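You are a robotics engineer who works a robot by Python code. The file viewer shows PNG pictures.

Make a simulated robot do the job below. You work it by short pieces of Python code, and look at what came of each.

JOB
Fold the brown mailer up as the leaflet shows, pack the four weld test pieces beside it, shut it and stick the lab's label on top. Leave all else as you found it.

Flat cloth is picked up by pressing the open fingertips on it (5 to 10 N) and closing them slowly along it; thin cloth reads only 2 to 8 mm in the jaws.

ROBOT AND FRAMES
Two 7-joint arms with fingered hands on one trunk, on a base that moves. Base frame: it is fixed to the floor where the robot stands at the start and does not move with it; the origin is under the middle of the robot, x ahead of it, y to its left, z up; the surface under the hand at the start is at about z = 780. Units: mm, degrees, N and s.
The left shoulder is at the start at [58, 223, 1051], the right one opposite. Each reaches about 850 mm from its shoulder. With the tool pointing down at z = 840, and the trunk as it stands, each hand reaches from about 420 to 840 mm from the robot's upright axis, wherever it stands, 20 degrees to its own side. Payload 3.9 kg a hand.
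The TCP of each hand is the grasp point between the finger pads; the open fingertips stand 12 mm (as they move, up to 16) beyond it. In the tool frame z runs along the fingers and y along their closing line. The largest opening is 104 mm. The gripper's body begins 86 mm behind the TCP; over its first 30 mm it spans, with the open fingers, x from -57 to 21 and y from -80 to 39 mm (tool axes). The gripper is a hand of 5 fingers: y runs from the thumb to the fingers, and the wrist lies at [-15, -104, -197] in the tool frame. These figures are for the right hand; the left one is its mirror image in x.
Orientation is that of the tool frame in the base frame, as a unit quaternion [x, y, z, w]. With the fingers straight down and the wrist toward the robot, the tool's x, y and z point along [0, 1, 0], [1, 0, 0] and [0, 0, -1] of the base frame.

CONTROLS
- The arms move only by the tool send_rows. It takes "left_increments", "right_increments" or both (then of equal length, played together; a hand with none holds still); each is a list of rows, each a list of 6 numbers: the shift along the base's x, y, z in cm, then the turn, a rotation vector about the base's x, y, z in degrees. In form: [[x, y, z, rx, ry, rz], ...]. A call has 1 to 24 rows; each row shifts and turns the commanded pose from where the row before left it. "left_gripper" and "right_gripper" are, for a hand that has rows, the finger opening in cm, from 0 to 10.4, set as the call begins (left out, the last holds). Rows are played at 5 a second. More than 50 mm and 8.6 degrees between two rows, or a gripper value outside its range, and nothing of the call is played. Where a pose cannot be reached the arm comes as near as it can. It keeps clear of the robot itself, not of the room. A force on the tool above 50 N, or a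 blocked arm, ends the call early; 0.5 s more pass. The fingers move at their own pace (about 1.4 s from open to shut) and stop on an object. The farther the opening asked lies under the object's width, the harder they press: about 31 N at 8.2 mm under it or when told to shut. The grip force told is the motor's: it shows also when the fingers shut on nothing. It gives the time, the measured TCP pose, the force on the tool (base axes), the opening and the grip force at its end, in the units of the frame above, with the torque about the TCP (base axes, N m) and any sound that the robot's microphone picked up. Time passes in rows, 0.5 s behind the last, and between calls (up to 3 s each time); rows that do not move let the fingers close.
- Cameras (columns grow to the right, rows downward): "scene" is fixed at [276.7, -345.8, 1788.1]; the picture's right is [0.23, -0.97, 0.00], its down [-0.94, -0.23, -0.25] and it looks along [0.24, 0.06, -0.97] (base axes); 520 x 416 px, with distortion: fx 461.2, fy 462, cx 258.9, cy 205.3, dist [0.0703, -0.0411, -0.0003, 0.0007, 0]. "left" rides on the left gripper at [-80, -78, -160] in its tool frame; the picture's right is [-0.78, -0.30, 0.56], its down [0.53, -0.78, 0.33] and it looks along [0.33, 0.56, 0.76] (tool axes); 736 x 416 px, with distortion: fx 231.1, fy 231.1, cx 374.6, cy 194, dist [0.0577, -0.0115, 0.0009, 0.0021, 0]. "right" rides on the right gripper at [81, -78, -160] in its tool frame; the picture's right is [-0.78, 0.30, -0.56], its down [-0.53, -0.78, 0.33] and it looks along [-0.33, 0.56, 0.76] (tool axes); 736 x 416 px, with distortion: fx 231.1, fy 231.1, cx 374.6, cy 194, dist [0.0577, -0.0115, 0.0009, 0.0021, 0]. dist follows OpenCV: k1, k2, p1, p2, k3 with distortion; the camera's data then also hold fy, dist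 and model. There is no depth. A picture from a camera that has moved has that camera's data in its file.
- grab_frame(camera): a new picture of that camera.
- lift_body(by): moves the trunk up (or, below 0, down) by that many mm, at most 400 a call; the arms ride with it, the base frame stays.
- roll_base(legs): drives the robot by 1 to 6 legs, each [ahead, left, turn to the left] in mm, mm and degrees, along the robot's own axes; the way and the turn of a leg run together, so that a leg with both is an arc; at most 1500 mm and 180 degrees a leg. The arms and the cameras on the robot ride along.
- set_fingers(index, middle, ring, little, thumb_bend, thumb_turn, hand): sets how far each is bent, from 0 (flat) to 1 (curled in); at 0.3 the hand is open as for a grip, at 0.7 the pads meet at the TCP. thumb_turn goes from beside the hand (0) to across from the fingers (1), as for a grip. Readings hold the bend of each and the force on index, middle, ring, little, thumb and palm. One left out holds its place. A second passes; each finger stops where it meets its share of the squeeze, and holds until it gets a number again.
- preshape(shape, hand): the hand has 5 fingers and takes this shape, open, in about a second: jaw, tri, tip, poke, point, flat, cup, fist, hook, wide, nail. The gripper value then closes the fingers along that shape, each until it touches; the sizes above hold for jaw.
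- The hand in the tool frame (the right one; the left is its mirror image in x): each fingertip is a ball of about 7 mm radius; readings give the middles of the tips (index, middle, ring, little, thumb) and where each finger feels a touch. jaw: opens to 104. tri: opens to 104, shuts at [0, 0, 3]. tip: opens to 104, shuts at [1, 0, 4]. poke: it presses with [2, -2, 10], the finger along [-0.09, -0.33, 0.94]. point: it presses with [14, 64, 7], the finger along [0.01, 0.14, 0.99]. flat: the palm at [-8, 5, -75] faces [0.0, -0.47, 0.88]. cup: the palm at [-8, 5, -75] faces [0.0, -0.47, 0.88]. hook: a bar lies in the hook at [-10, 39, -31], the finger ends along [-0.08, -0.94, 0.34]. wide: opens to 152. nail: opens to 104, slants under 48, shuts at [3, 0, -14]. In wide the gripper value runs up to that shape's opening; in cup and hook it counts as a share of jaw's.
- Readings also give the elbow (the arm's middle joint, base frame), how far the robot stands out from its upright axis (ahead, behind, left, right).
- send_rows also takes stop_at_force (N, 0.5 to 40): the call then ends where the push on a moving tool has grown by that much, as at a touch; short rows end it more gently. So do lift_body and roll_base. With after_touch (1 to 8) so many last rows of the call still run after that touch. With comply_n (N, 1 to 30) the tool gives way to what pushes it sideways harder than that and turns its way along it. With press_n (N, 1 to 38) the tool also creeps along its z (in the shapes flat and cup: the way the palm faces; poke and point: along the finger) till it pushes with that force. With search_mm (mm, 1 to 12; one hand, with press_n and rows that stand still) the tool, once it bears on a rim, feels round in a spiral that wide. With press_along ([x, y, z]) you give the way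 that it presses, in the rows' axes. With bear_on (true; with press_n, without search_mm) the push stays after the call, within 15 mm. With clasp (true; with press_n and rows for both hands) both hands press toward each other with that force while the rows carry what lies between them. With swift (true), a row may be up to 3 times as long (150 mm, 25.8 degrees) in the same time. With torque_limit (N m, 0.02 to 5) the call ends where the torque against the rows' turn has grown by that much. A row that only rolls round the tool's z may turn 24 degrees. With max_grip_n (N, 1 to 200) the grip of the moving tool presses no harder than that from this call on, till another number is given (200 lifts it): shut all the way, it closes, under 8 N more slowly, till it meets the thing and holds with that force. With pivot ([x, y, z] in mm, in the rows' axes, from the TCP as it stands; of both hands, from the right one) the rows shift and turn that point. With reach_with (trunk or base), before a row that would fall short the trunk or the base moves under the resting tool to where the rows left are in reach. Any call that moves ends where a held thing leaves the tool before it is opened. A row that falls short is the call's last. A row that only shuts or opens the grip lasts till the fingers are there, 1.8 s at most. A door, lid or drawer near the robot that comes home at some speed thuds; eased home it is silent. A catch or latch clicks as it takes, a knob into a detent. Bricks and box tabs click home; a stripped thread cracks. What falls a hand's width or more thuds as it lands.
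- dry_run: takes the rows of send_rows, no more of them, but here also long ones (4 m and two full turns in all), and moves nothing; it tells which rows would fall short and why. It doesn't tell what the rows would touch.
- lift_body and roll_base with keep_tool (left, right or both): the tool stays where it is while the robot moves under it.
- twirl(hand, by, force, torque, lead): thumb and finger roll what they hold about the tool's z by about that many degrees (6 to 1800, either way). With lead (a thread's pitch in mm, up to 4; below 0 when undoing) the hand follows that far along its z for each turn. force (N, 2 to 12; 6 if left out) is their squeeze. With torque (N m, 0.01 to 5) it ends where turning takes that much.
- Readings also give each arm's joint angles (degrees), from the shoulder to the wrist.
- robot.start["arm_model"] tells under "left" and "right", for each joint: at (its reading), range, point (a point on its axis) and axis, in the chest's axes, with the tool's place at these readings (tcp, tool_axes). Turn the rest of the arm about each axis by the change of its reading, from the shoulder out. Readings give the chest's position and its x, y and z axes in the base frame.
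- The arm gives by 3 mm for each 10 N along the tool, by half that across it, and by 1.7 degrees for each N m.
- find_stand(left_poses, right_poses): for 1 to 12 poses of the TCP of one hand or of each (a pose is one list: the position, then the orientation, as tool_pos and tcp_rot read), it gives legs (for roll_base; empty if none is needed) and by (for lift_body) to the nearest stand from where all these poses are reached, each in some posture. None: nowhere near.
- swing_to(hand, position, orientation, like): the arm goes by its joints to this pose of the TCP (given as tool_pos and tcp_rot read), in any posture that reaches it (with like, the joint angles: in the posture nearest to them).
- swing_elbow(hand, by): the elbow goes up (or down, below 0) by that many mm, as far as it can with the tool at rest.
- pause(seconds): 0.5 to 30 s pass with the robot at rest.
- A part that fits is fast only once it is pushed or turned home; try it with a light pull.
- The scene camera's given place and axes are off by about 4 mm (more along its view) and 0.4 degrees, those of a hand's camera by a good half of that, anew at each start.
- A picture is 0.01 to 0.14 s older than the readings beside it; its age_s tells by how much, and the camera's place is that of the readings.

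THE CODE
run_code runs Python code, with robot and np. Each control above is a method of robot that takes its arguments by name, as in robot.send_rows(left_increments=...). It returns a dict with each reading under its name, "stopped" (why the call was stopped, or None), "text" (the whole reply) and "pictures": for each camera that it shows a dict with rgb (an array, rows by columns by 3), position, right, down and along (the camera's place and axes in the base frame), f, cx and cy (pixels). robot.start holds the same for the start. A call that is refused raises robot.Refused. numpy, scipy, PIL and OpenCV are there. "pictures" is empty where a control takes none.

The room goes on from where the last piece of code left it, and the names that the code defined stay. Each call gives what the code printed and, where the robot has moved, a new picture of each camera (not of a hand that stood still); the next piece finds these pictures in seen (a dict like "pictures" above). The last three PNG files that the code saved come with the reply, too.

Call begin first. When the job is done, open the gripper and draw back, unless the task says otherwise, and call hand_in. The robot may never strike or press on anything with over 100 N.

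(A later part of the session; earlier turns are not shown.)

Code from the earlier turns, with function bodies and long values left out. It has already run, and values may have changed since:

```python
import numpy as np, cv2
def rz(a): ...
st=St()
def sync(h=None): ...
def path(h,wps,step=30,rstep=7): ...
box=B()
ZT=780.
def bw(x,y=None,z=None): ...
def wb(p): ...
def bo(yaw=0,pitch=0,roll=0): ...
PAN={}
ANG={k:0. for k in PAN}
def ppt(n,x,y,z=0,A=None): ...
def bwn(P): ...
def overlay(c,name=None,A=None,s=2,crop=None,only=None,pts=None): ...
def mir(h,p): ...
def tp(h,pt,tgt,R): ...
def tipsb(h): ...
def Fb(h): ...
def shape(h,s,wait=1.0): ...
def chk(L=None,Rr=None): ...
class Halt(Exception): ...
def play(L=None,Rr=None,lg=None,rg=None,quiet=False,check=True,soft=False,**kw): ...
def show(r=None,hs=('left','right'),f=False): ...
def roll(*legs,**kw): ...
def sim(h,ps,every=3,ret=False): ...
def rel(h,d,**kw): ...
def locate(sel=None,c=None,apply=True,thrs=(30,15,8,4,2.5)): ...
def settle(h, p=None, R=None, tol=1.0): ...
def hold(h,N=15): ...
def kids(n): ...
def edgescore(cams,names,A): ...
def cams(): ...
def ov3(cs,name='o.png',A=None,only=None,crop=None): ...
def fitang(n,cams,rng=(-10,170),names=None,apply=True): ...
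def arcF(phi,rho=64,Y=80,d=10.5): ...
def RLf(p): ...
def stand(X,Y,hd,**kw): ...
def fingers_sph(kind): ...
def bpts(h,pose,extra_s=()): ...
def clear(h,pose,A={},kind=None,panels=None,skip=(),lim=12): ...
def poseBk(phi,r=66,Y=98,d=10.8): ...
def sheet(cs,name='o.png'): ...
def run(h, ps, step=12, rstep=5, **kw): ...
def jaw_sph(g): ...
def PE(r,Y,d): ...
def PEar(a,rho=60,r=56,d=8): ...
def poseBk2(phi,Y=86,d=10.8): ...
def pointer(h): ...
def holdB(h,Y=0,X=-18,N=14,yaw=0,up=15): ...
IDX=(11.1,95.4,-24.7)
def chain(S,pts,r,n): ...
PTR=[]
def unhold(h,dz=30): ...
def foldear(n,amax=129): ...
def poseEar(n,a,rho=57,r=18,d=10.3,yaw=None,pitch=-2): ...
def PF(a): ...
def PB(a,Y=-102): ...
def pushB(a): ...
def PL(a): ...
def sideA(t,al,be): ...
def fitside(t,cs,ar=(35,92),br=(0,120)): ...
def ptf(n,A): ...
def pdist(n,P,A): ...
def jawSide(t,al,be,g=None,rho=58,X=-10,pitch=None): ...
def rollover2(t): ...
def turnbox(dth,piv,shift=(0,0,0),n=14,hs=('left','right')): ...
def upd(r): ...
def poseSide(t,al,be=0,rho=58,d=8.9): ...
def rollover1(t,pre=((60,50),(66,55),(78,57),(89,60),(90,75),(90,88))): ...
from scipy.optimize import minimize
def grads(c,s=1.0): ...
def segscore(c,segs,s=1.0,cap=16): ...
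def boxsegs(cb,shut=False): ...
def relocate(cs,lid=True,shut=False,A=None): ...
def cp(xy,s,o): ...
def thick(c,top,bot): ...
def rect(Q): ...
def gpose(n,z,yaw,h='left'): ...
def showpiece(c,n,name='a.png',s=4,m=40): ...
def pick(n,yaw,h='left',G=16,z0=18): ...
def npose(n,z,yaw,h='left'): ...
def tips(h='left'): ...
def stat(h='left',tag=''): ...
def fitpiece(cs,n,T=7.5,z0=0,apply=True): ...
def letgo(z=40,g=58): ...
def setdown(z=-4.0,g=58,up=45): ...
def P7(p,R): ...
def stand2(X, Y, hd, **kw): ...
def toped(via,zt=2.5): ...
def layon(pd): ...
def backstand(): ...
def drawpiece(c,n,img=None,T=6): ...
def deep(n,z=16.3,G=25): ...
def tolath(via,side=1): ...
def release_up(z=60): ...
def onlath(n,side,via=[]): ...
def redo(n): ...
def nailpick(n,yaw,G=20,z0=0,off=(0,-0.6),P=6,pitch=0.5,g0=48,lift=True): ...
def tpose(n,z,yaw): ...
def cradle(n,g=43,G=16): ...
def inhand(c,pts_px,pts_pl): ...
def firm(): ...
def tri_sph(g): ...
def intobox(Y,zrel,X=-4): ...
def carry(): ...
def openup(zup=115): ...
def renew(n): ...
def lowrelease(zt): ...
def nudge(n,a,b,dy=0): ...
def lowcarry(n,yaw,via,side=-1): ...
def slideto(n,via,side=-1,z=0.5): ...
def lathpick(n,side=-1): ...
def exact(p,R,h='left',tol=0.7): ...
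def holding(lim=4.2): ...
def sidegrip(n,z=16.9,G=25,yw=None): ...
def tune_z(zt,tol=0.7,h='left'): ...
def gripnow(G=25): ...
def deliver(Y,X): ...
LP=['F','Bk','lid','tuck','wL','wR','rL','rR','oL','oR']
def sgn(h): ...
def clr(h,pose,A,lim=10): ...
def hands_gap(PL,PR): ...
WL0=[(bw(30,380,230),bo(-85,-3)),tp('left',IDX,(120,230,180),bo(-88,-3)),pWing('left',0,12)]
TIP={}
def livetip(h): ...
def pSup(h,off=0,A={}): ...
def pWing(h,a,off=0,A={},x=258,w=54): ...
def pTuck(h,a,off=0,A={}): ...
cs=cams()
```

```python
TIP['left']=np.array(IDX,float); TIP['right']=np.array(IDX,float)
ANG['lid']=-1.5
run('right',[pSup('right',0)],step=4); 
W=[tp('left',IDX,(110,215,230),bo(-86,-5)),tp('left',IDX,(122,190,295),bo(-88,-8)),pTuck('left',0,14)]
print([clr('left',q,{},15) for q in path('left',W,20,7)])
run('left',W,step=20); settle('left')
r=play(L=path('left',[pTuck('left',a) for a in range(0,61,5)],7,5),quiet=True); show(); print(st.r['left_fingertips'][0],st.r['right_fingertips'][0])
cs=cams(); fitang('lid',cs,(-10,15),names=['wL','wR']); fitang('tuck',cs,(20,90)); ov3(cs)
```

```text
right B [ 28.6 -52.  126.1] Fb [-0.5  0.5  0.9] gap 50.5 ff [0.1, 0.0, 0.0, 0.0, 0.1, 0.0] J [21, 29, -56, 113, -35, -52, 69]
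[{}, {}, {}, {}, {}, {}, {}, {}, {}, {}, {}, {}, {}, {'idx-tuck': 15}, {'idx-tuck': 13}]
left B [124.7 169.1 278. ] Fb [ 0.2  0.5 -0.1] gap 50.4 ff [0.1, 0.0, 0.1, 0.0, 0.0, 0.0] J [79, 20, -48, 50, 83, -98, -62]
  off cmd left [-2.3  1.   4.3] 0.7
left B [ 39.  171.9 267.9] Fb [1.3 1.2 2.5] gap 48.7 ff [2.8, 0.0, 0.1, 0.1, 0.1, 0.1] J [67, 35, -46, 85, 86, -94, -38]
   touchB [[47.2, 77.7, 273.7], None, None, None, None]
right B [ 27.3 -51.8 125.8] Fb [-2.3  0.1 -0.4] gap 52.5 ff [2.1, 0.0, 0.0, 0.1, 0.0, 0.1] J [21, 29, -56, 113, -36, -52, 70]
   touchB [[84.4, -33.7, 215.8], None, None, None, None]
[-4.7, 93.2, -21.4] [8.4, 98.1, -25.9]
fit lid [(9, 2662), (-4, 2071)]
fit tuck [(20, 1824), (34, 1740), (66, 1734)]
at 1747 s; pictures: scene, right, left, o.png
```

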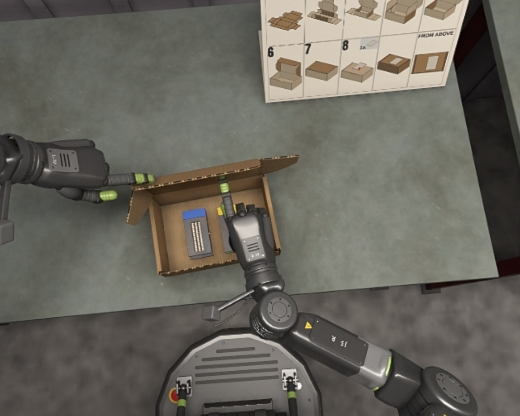

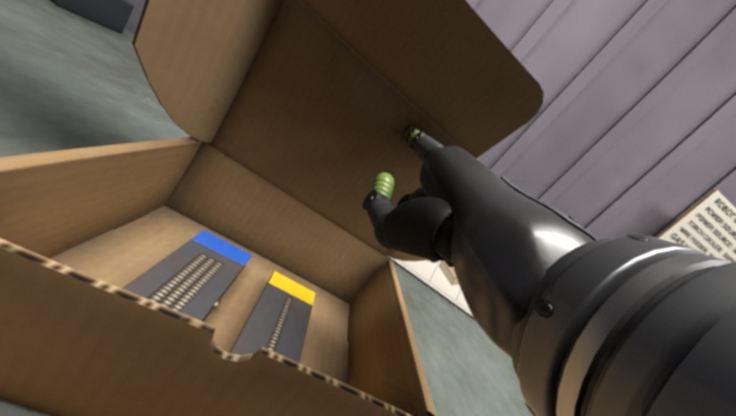

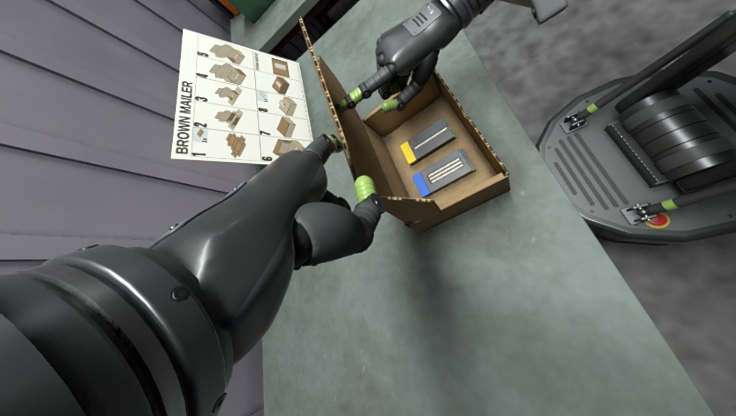

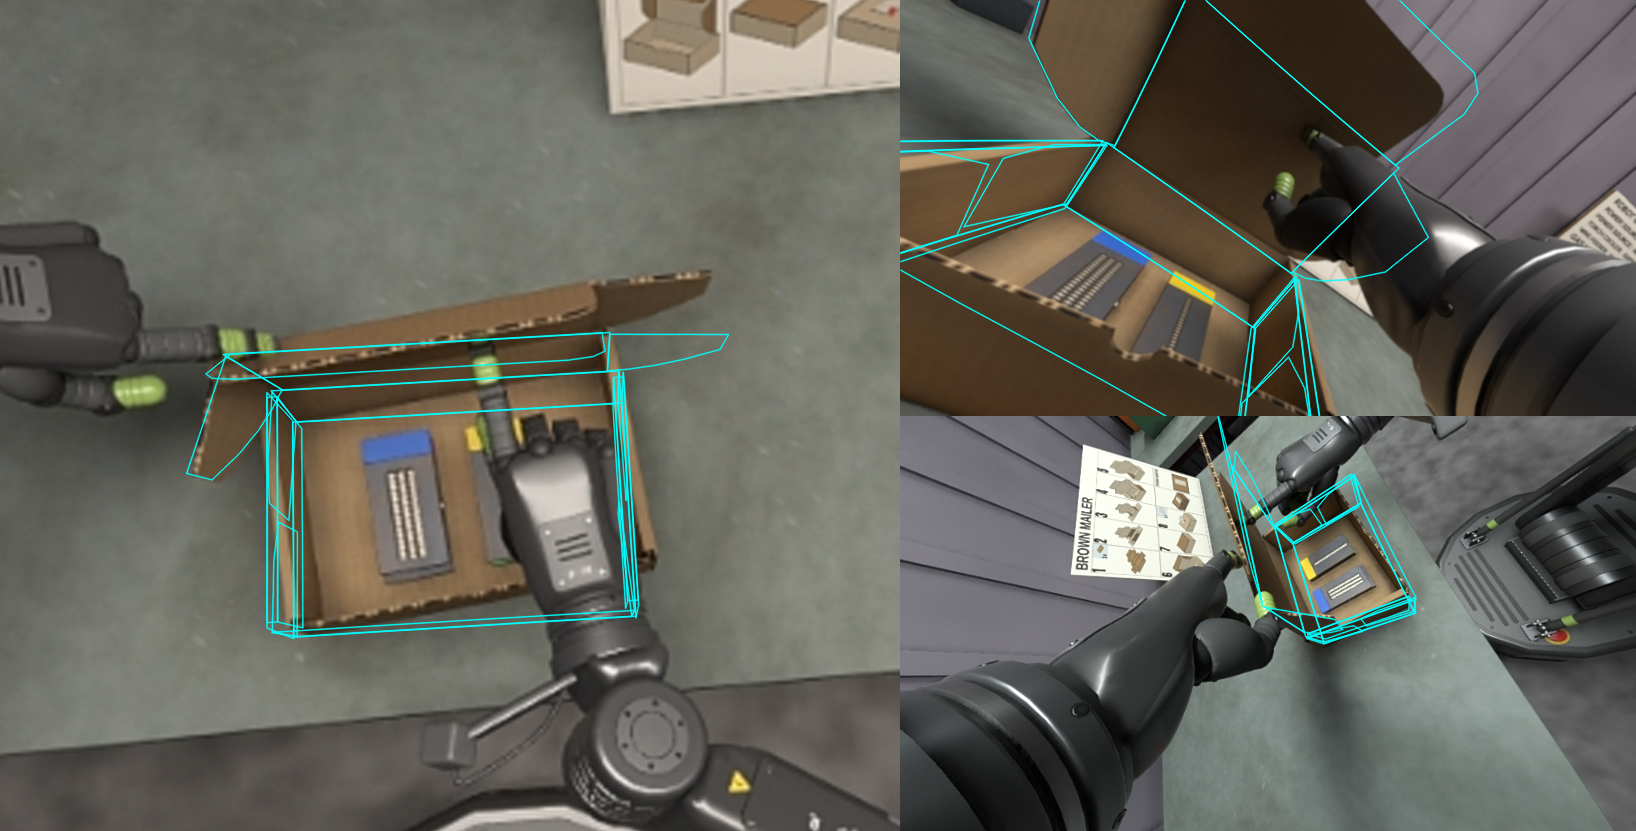

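```python
def fitall(cs,names,steps=((4.,6),(2.,3),(1.,1.5)),pose=True,panels=('tuck','wL','wR')):
    c0,t0=box.c.copy(),box.th; A=dict(ANG)
    cbs=[wb(c['position']) for c in cs]; SS=[boxsegs(cb) for cb in cbs]; m=len(names)
    def f(x,s):
        T=lambda P:(P+[0,0,ZT])@rz(t0+x[2]).T+c0+[x[0],x[1],0]; tot=0; ex=[]
        B={**A,**{n:A[n]+x[3+i] for i,n in enumerate(names)}}
        for n in panels:
            R,t=ptf(n,B); P=PAN[n][3]@R.T+t
            ex+=[np.linspace(P[i],P[i+1],max(3,int(np.linalg.norm(P[i]-P[i+1])/4))) for i in range(len(P)-1)]
        for c,S in zip(cs,SS): tot+=segscore(c,[T(P) for P in S+ex],s)
        return -tot
    x=np.zeros(3+m)
    for s,d in steps:
        x=minimize(f,x,args=(s,),method='Nelder-Mead',options=dict(initial_simplex=x+np.r_[np.zeros((1,3+m)),np.diag([d,d,d/2]+[d*0.7]*m)],xatol=0.1,fatol=2,maxfev=500)).x
    box.c=c0+[x[0],x[1],0]; box.th=t0+x[2]
    for i,n in enumerate(names): ANG[n]=A[n]+x[3+i]
    print('fitall',np.round(x[:3],1),np.round(box.c,1),round(box.th,1),{n:round(ANG[n],1) for n in names})
box.c=bw(17,-3,0)*[1,1,0]; box.th+=7.5; ANG.update(lid=2,tuck=45)
fitall(cs,['lid','tuck','wL']); ov3(cs)
```

```text
fitall [-0.8 -1.1 -0. ] [ 438.5 -203.     0. ] 24.1 {'lid': np.float64(7.6), 'tuck': np.float64(35.1), 'wL': np.float64(65.2)}
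at 1747 s; pictures: o.png
```

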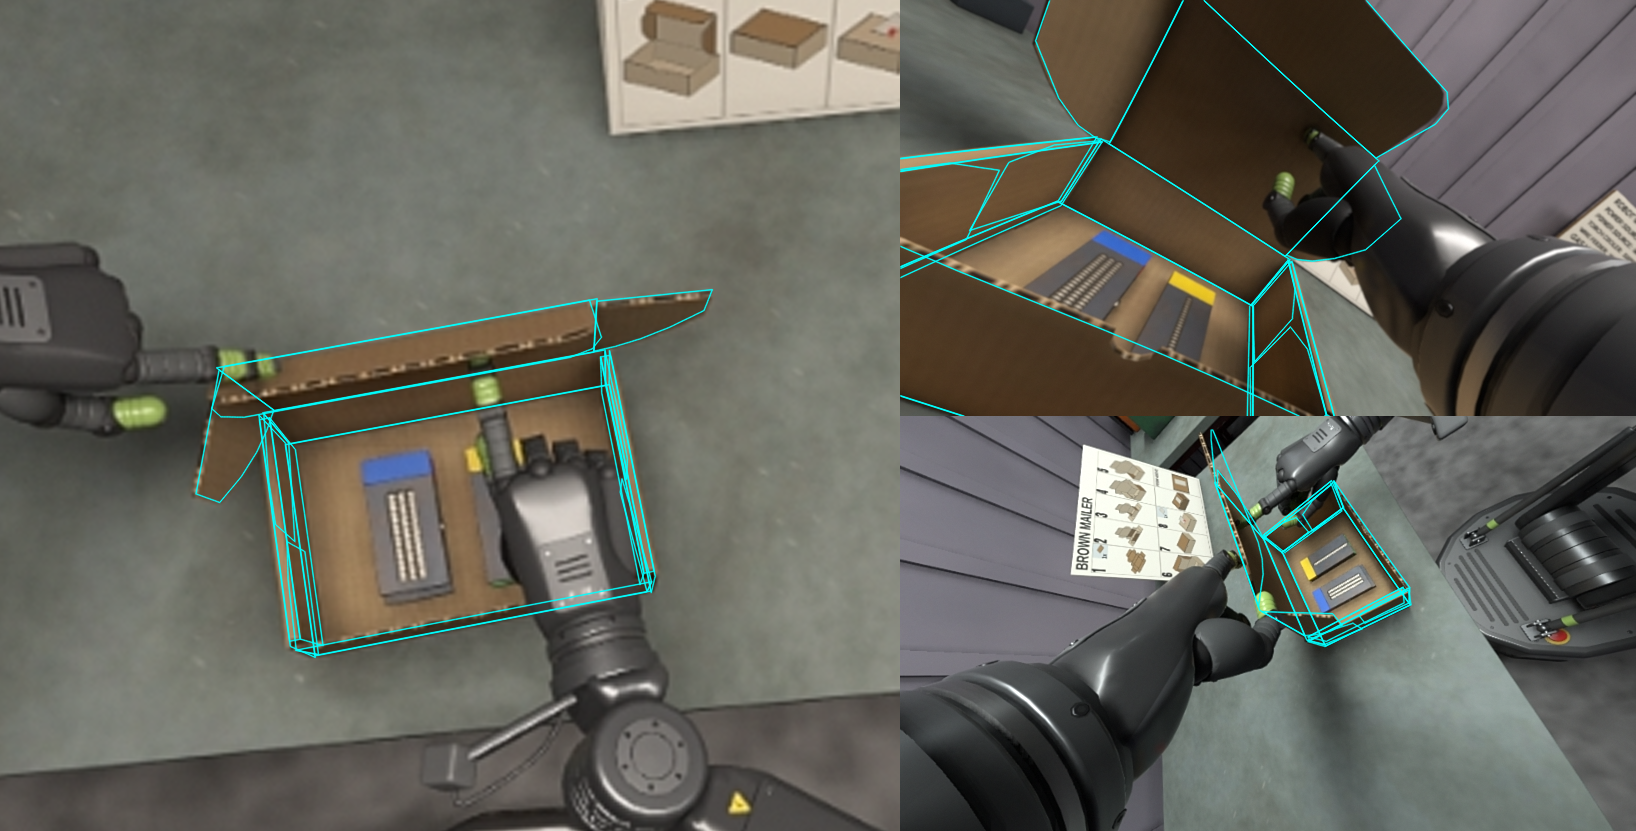

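```python
sync()
run('left',[pTuck('left',15,4),pTuck('left',0,14)],step=8,quiet=True)
def pSup(h,off=0,A={},Y=None,x=274): return tp(h,TIP[h],ppt('lid',x,sgn(h)*30 if Y is None else Y,10+off,A),bo(-sgn(h)*8,48))
ANG['lid']=4
W=[pSup('right',22,Y=-35),pSup('right',22,Y=35),pSup('right',0,Y=35)]
print([clr('right',q,{},12) for q in path('right',W,20,7)]); print([clr('right',W[-1],{'tuck':a},15) for a in (90,100,110)], [hands_gap(pTuck('left',a),W[-1]) for a in (50,100)])
run('right',W,step=12); settle('right')
def pTuck(h,a,off=0,A={},Y=68):
    s=sgn(h); return tp(h,TIP[h],ppt('tuck',315+60,s*Y,-8.9-off,{**A,'tuck':a}),bo(-s*(86-12*np.clip(a,0,110)/110),-12))
print([clr('left',pTuck('left',a),{'tuck':a-8},8) for a in (10,40,70,100)])
r=play(L=path('left',[pTuck('left',a) for a in range(0,81,5)],7,5),quiet=True); show(); print(st.r['left_fingertips'][0],st.r['right_fingertips'][0])
cs=cams(); ANG['tuck']=68; fitall(cs,['lid','tuck']); ov3(cs)
```

```text
[{}, {}, {}, {}, {}, {'idx-lid': 12}, {'idx-lid': 1}]
[{'idx-lid': 1}, {'idx-lid': 1}, {'idx-lid': 1, 'idx-tuck': 14}] [80, 48]
right B [ 24.7  18.8 109.7] Fb [0.2 0.2 1.1] gap 52.5 ff [0.1, 0.0, 0.0, 0.0, 0.0, 0.0] J [21, 18, -58, 102, -50, -46, 76]
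[{'idx-tuck': -8}, {'idx-tuck': -8}, {'idx-tuck': -8}, {'idx-tuck': -8}]
left B [  4.5 166.8 249.3] Fb [0.7 1.4 3.4] gap 51.7 ff [3.4, 0.0, 0.1, 0.0, 0.1, 0.0] J [64, 38, -48, 98, 80, -93, -20]
   touchB [[15.0, 67.0, 247.9], None, None, None, None]
right B [ 20.9  17.7 107.9] Fb [-0.6  0.6 -0.3] gap 59.7 ff [1.2, 0.0, 0.0, 0.0, 0.0, 0.1] J [20, 19, -58, 101, -52, -44, 78]
   touchB [[68.2, 33.6, 210.7], None, None, None, None]
[-10.7, 97.0, -24.5] [11.2, 104.0, -35.4]
fitall [-0.8  1.2 -0.3] [ 437.8 -201.8    0. ] 23.8 {'lid': np.float64(6.9), 'tuck': np.float64(71.6)}
at 1757 s; pictures: scene, right, left, o.png
```

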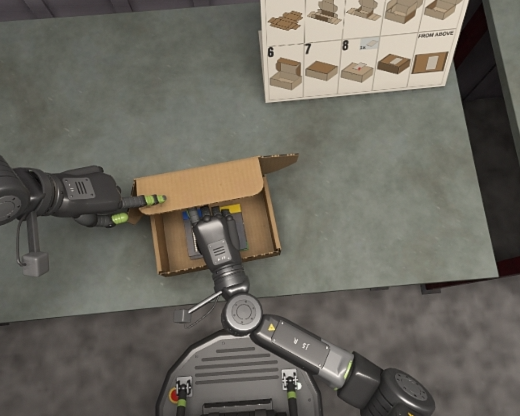

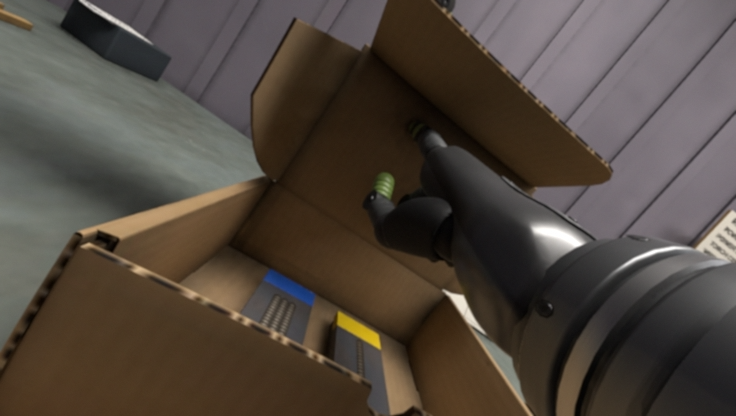

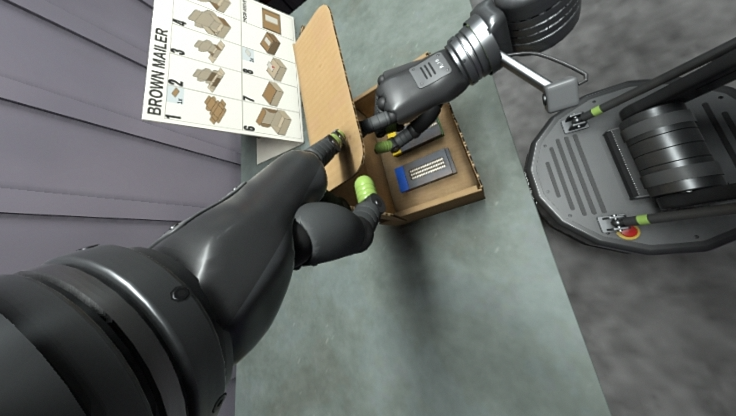

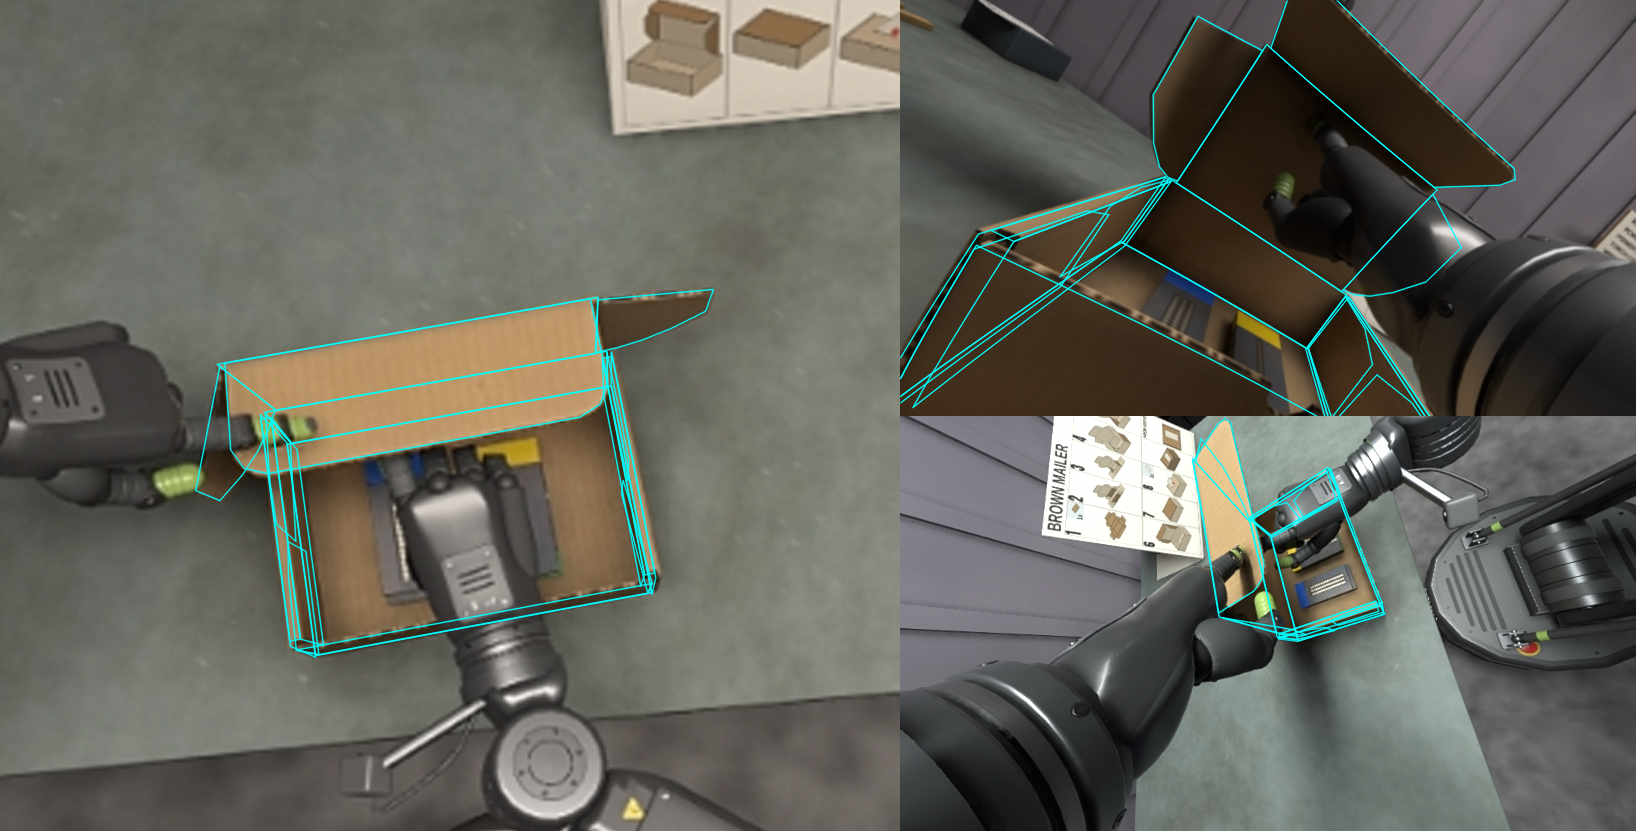

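```python
r=play(L=path('left',[pTuck('left',a) for a in range(80,101,4)],7,5),quiet=True); show(); print(st.r['left_fingertips'][0],st.r['right_fingertips'][0])
cs=cams(); ANG['tuck']=96; fitall(cs,['lid','tuck'])
r=play(L=path('left',[pTuck('left',a) for a in (90,80,70,60)]+[pTuck('left',55,20)],8,5),quiet=True)
cs=cams(); ANG['tuck']=68; fitall(cs,['lid','tuck']); ov3(cs)
```

```text
left B [-10.3 165.9 224.8] Fb [-0.8 -1.4  3.5] gap 51.2 ff [3.1, 0.0, 0.0, 0.0, 0.0, 0.0] J [60, 40, -48, 102, 78, -90, -18]
   touchB [[2.8, 66.8, 223.9], None, None, None, None]
right B [ 21.3  15.5 106.8] Fb [-1.1 -0.8 -0.7] gap 59.7 ff [0.0, 0.1, 0.1, 0.0, 0.0, 0.1] J [20, 19, -58, 101, -52, -44, 78]
[-13.4, 95.8, -23.6] [3.0, 104.5, -35.6]
fitall [ 1.1 -1.4  0.3] [ 438.9 -203.2    0. ] 24.1 {'lid': np.float64(4.6), 'tuck': np.float64(99.2)}
fitall [4.4 2.6 0.1] [ 443.4 -200.7    0. ] 24.2 {'lid': np.float64(1.7), 'tuck': np.float64(65.5)}
at 1764 s; pictures: scene, right, left, o.png
```

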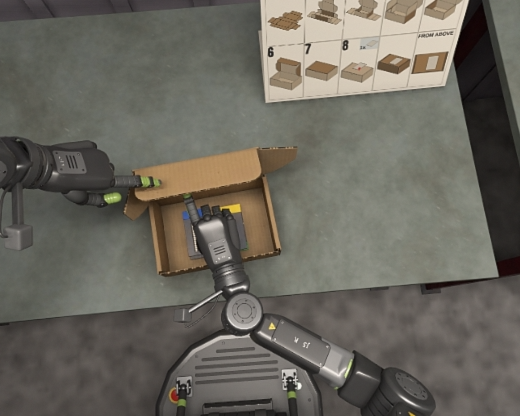

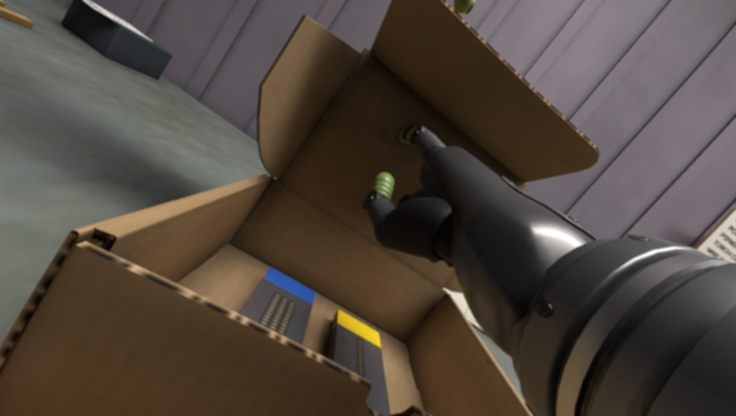

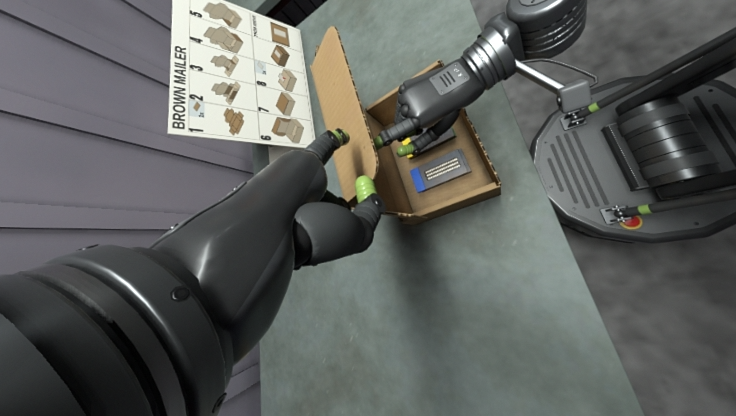

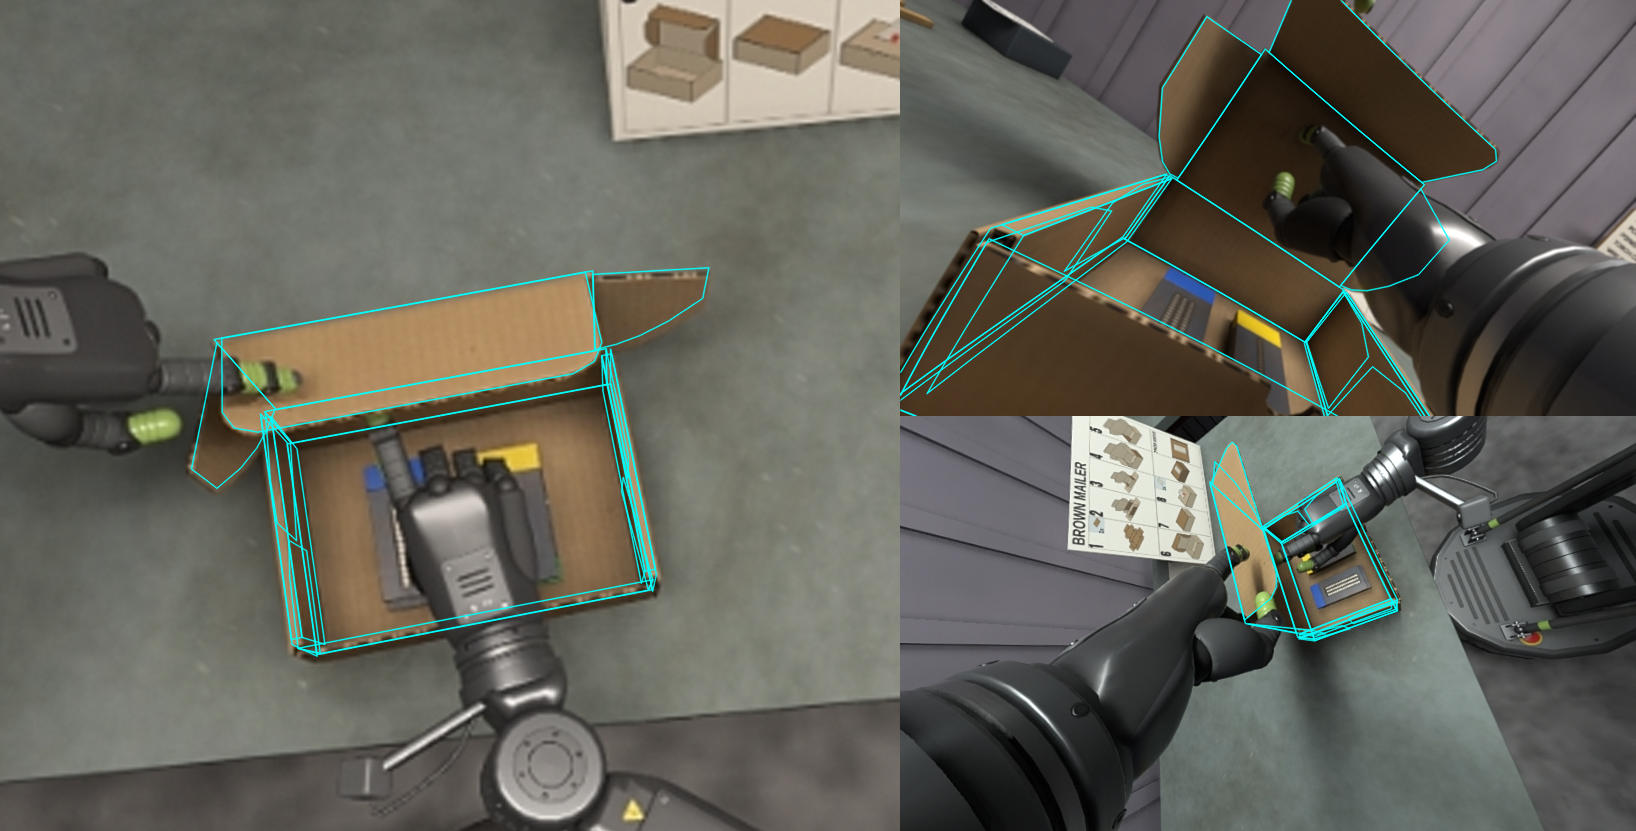

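```python
box.c=np.array([438.7,-203.,0]); box.th=24.1; ANG['Bk']=86; ANG['lid']=3
fitall(cs,['Bk','lid','tuck','wL'],steps=((2.,2),(1.,1.5)))
run('left',[tp('left',TIP['left'],(40,200,310),bo(-75,-10))],step=20,quiet=True)
WR=[pSup('right',70,Y=20),tp('right',TIP['right'],(-30,-60,215),bo(25,30)),tp('right',TIP['right'],(0,-210,215),bo(55,8))]
print([clr('right',q,{},15) for q in path('right',WR,25,7)])
run('right',WR,step=25)
stand(-465,0,0,keep_tool='both'); show()
WR0=[tp('right',TIP['right'],(50,-250,200),bo(80,-3)),tp('right',TIP['right'],(125,-230,180),bo(88,-3)),pWing('right',0,12)]
print(chk(None,path('right',WR0+[pWing('right',a) for a in range(0,106,15)],30,7)))
WLs=[tp('left',TIP['left'],(-30,170,290),bo(-45,10)),tp('left',TIP['left'],(-40,20,210),bo(-15,40)),pSup('left',40,Y=-40),pSup('left',2,Y=-40)]
print([clr('left',q,{},15) for q in path('left',WLs,25,7)]); print(chk(path('left',WLs,30,7),None))
```

```text
fitall [-0.9 -0.  -0. ] [ 437.8 -203.     0. ] 24.1 {'Bk': np.float64(87.0), 'lid': np.float64(1.7), 'tuck': np.float64(67.0), 'wL': np.float64(65.5)}
[{}, {}, {}, {}, {}, {}, {}, {}, {}, {}, {}, {}, {}, {}, {}, {}]
right B [ -41.3 -290.4  175.7] Fb [0.8 0.2 0. ] gap 50.5 ff [0.1, 0.0, 0.0, 0.1, 0.1, 0.0] J [77, 70, -88, 93, 122, -48, -56]
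robot [13.7, -396.9, 23.9] [-466.   -4.    0.] None
left B [ 25.8 297.7 303.3] Fb [-0.3  0.6  0.2] gap 51.1 ff [0.0, 0.0, 0.0, 0.1, 0.0, 0.0] J [70, 47, -41, 82, 90, -102, -45]
right B [ -41.7 -292.5  176.3] Fb [-0.1  0.2 -0.4] gap 50.5 ff [0.0, 0.0, 0.0, 0.0, 0.0, 0.1] J [78, 78, -92, 108, 111, -38, -40]
True
[{}, {}, {}, {}, {}, {}, {}, {}, {}, {}, {}, {}, {}, {}, {}, {}, {}, {}, {}, {}, {}, {}, {'idx-lid': 3}]
True
at 1773 s; pictures: scene, right, left
```

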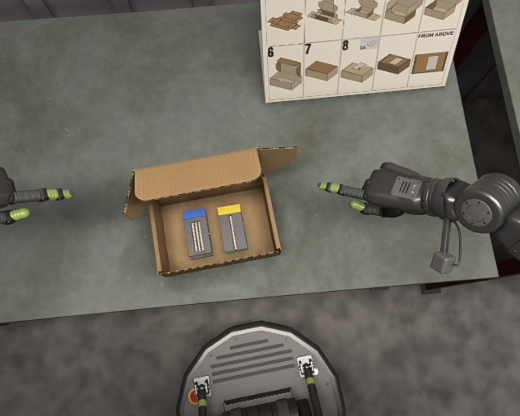

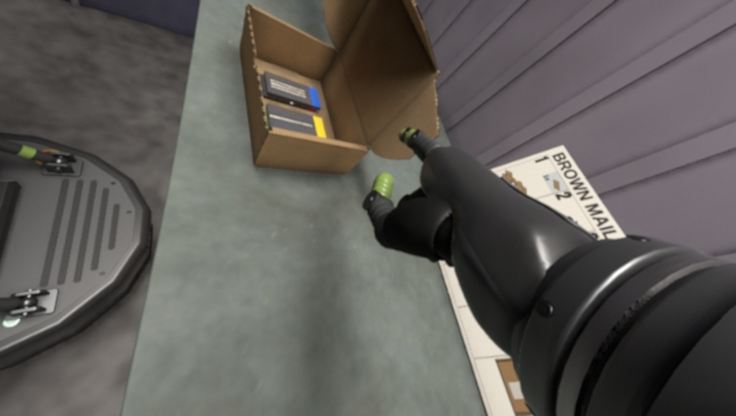

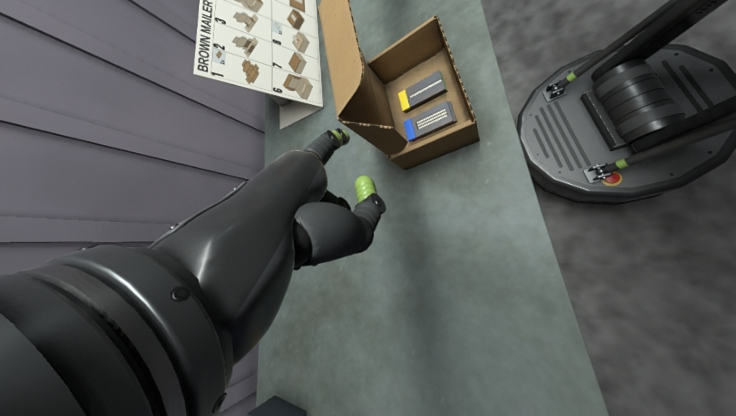

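```python
run('left',WLs,step=20); settle('left')
WR0=[tp('right',TIP['right'],(50,-250,200),bo(80,-3)),tp('right',TIP['right'],(115,-225,180),bo(86,-3)),pWing('right',0,12)]
print([clr('right',q,{},15) for q in path('right',WR0,20,7)])
run('right',WR0,step=20); settle('right')
r=play(Rr=path('right',[pWing('right',a) for a in range(0,96,5)],7,5),quiet=True); show(); print(st.r['left_fingertips'][0],st.r['right_fingertips'][0])
cs=cams(); ANG['wR']=90; fitall(cs,['lid','wR']); ov3(cs)
```

```text
left B [ 30.2 -23.8 106. ] Fb [ 0.1 -0.1 -0.9] gap 51.1 ff [0.0, 0.1, 0.0, 0.1, 0.0, 0.0] J [10, 7, -47, 100, -58, -44, 68]
[{}, {}, {}, {}, {}, {}, {}, {}, {}, {}, {}, {}, {}, {'idx-wR': 12}]
right B [ 114.8 -261.8  159.3] Fb [-0.2 -0.  -1.3] gap 50.5 ff [0.0, 0.1, 0.0, 0.0, 0.0, 0.0] J [81, 34, -87, 44, 120, -77, -83]
left B [ 30.5 -22.7 110.8] Fb [-0.9  0.4  0.1] gap 50.8 ff [0.0, 0.0, 0.0, 0.0, 0.0, 0.0] J [10, 7, -47, 100, -57, -44, 67]
right B [  20.4 -212.9  161.1] Fb [ 0.9 -1.3 -0.7] gap 56.1 ff [1.2, 0.0, 0.0, 0.0, 0.1, 0.1] J [84, 52, -94, 88, 112, -56, -50]
   touchB [[25.4, -99.4, 190.9], None, None, None, None]
[-11.5, 96.4, -24.3] [22.7, 101.7, -33.8]
fitall [0.  0.3 0.2] [ 437.9 -202.7    0. ] 24.3 {'lid': np.float64(0.9), 'wR': np.float64(97.9)}
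at 1791 s; pictures: scene, right, left, o.png
```

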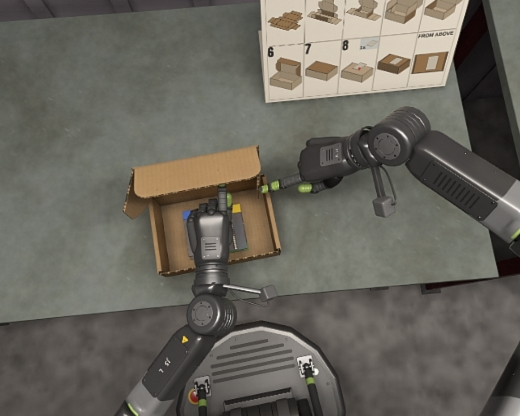

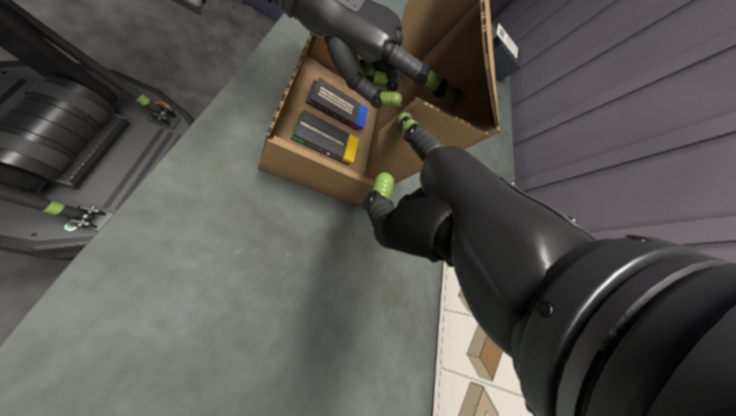

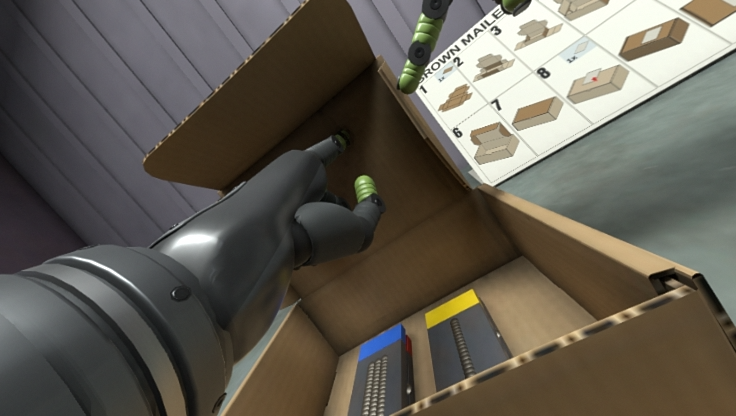

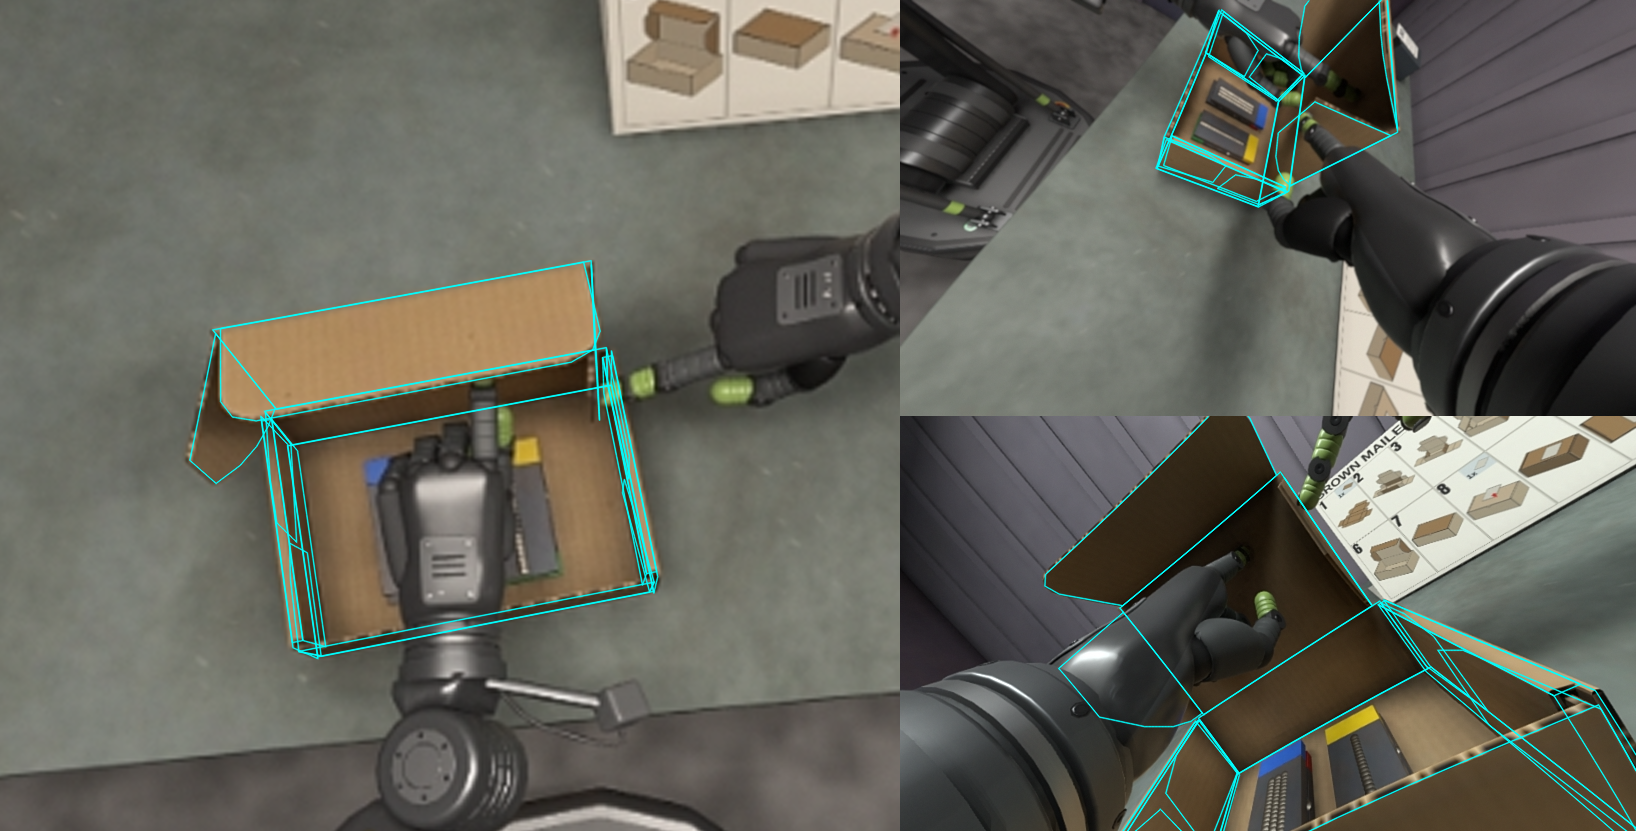

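```python
r=play(Rr=path('right',[pWing('right',a) for a in (85,75,65,55)]+[pWing('right',55,30),tp('right',TIP['right'],(40,-230,200),bo(75,20))],12,6),quiet=True)
W=[pSup('left',60,Y=-30),tp('left',TIP['left'],(-50,60,225),bo(-30,35)),tp('left',TIP['left'],(-20,220,225),bo(-65,25))]
print([clr('left',q,{'wR':72},15) for q in path('left',W,25,7)])
run('left',W,step=22,quiet=True)
play(L=path('left',[(bw(20,260,200),bo(-72,52))],20,6),Rr=path('right',[(bw(20,-260,200),bo(72,52))],20,6),quiet=True)
shape('left','tip',0.5); shape('right','tip',0.5)
play(L=[st.cmd['left']]*8,Rr=[st.cmd['right']]*8,lg=0,rg=0,max_grip_n=12,quiet=True)
show(); print(st.r['left_fingertips'],st.r['right_fingertips'])
cs=cams(); ANG['wR']=72; fitall(cs,['Bk','lid','tuck','wL','wR'],steps=((3.,3),(1.5,2),(1.,1.))); ov3(cs)
```

```text
[{}, {}, {}, {}, {}, {}, {}, {}, {}, {}, {}, {}, {}, {}, {}, {}, {}, {}]
left B [ 18.5 261.5 201.1] Fb [-0.6 -0.6  0.4] gap 0.2 ff [0.0, 0.1, 0.1, 0.0, 0.0, 0.0] J [79, 63, -112, 73, 20, 66, 54]
right B [  17.5 -259.6  199.5] Fb [-0.4 -0.2  0.4] gap 5.7 ff [0.0, 0.0, 0.0, 0.1, 0.1, 0.0] J [37, 58, -45, 74, 160, -64, -100]
[[-1.2, 1.9, 3.9], [8.1, -3.7, -51.5], [24.6, -5.8, -58.8], [35.3, -7.2, -65.3], [0.9, -8.3, 2.9]] [[0.1, 16.4, 4.3], [-8.2, -3.9, -47.2], [-25.0, -6.5, -54.8], [-37.1, -7.9, -61.5], [1.3, -3.8, 3.6]]
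fitall [ 1.3  1.2 -0.1] [ 439.2 -201.6    0. ] 24.2 {'Bk': np.float64(88.7), 'lid': np.float64(-2.3), 'tuck': np.float64(68.9), 'wL': np.float64(66.7), 'wR': np.float64(63.7)}
at 1813 s; pictures: scene, right, left, o.png
```

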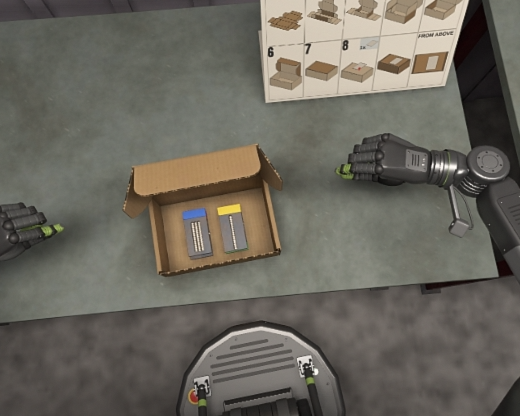

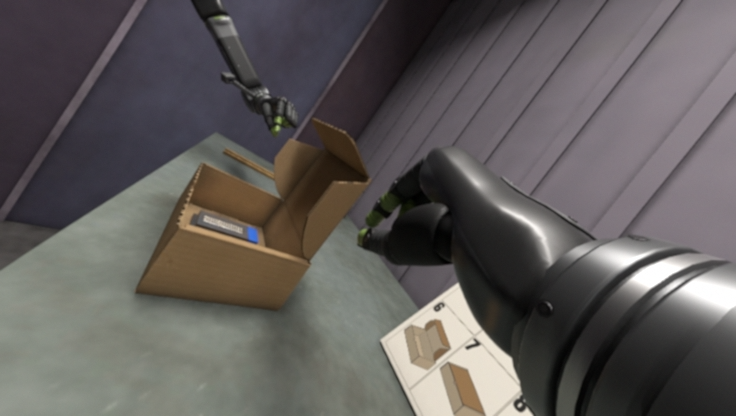

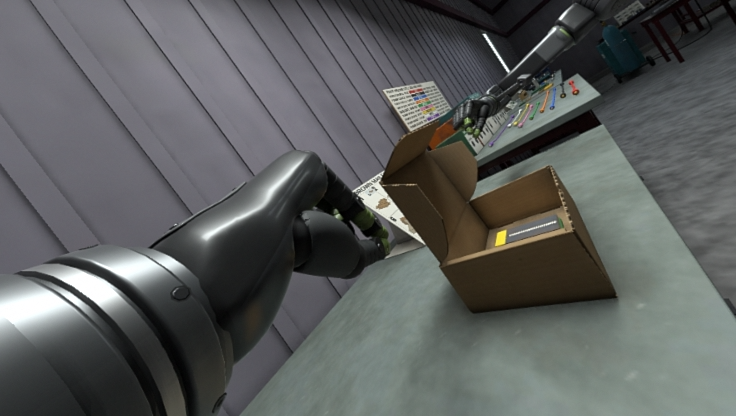

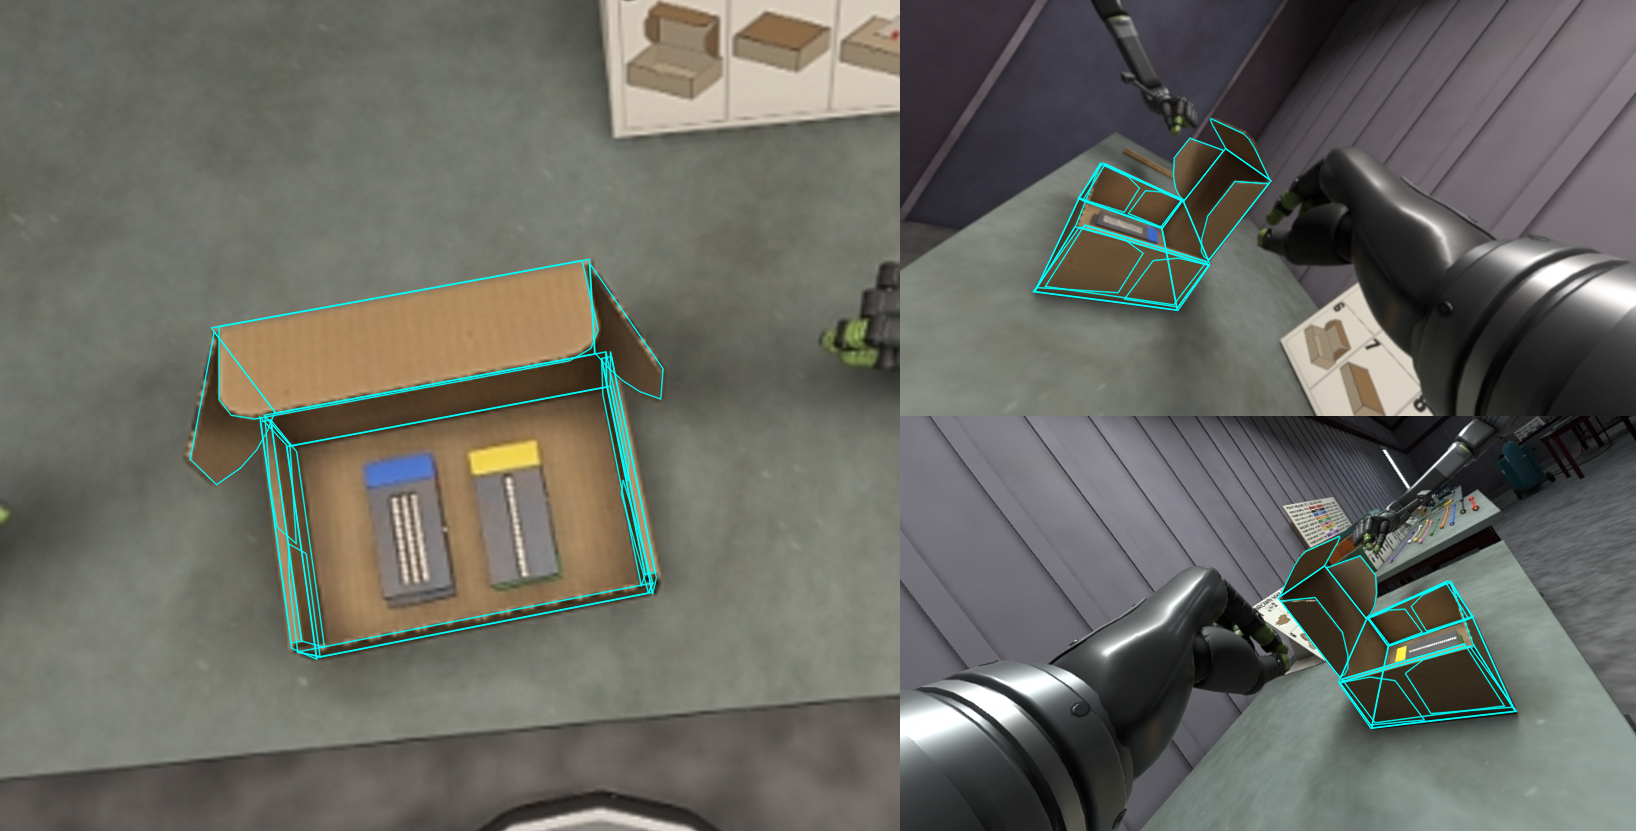

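```python
play(L=[st.cmd['left']]*8,Rr=[st.cmd['right']]*8,lg=0,rg=0,max_grip_n=14,quiet=True)
for h in ('left','right'): print(st.r[h+'_fingertips'][0],st.r[h+'_fingertips'][4],st.r[h+'_finger forces'],st.r[h+'_finger_gap'],st.r[h+'_gripper_force']); livetip(h)
TIPS=[s for s in jaw_sph(0) if s[2] in ('idx','th','thm')]+[s for s in PTR if s[2]=='curl']
def pCl(h,a,lid,off=0,x=283,w=27,A={}):
    s=sgn(h); n='wL' if s>0 else 'wR'
    return tp(h,TIP[h],ppt(n,x,s*(112+w),-9.3-off,{**A,n:a,'lid':lid}),bo(-s*72,52))
def clr2(h,pose,A,lim=10): return clear(h,pose,{**ANG,**A},TIPS,LP,lim=lim)
for a,l in ((66,-2),(95,-2),(95,20),(95,45),(95,62)):
    print(a,l,clr2('left',pCl('left',a,l),{'wL':a,'lid':l}),clr2('right',pCl('right',a,l),{'wR':a,'lid':l}))
seq=lambda h:[pCl(h,66,-2,25),pCl(h,66,-2,3),pCl(h,95,-2)]+[pCl(h,95,l) for l in range(5,63,8)]+[pCl(h,95,62,40)]
print(chk(path('left',seq('left'),30,7),path('right',seq('right'),30,7)))
```

```text
[-1.2, 1.9, 3.9] [3.7, -5.8, 3.2] [0.0, 0.1, 0.0, 0.0, 0.0, 0.0] 0.2 13.6
[1.8, 5.5, 3.2] [-0.3, -3.1, 3.8] [0.0, 0.0, 0.0, 0.0, 0.0, 0.1] 0.0 14.0
66 -2 {'idx-wL': -6, 'th-wL': 5} {'idx-wR': -4, 'th-wR': 7}
95 -2 {'idx-wL': -4, 'th-wL': 6} {'idx-wR': -2, 'th-wR': 8}
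95 20 {'idx-wL': -4, 'th-wL': 6} {'idx-wR': -2, 'th-wR': 8}
95 45 {'idx-wL': -4, 'th-wL': 7} {'idx-wR': -2, 'th-wR': 9}
95 62 {'idx-lid': 7, 'idx-wL': -5, 'th-wL': 7} {'idx-lid': 10, 'idx-wR': -3, 'th-wR': 9}
True
at 1815 s; pictures: scene
```

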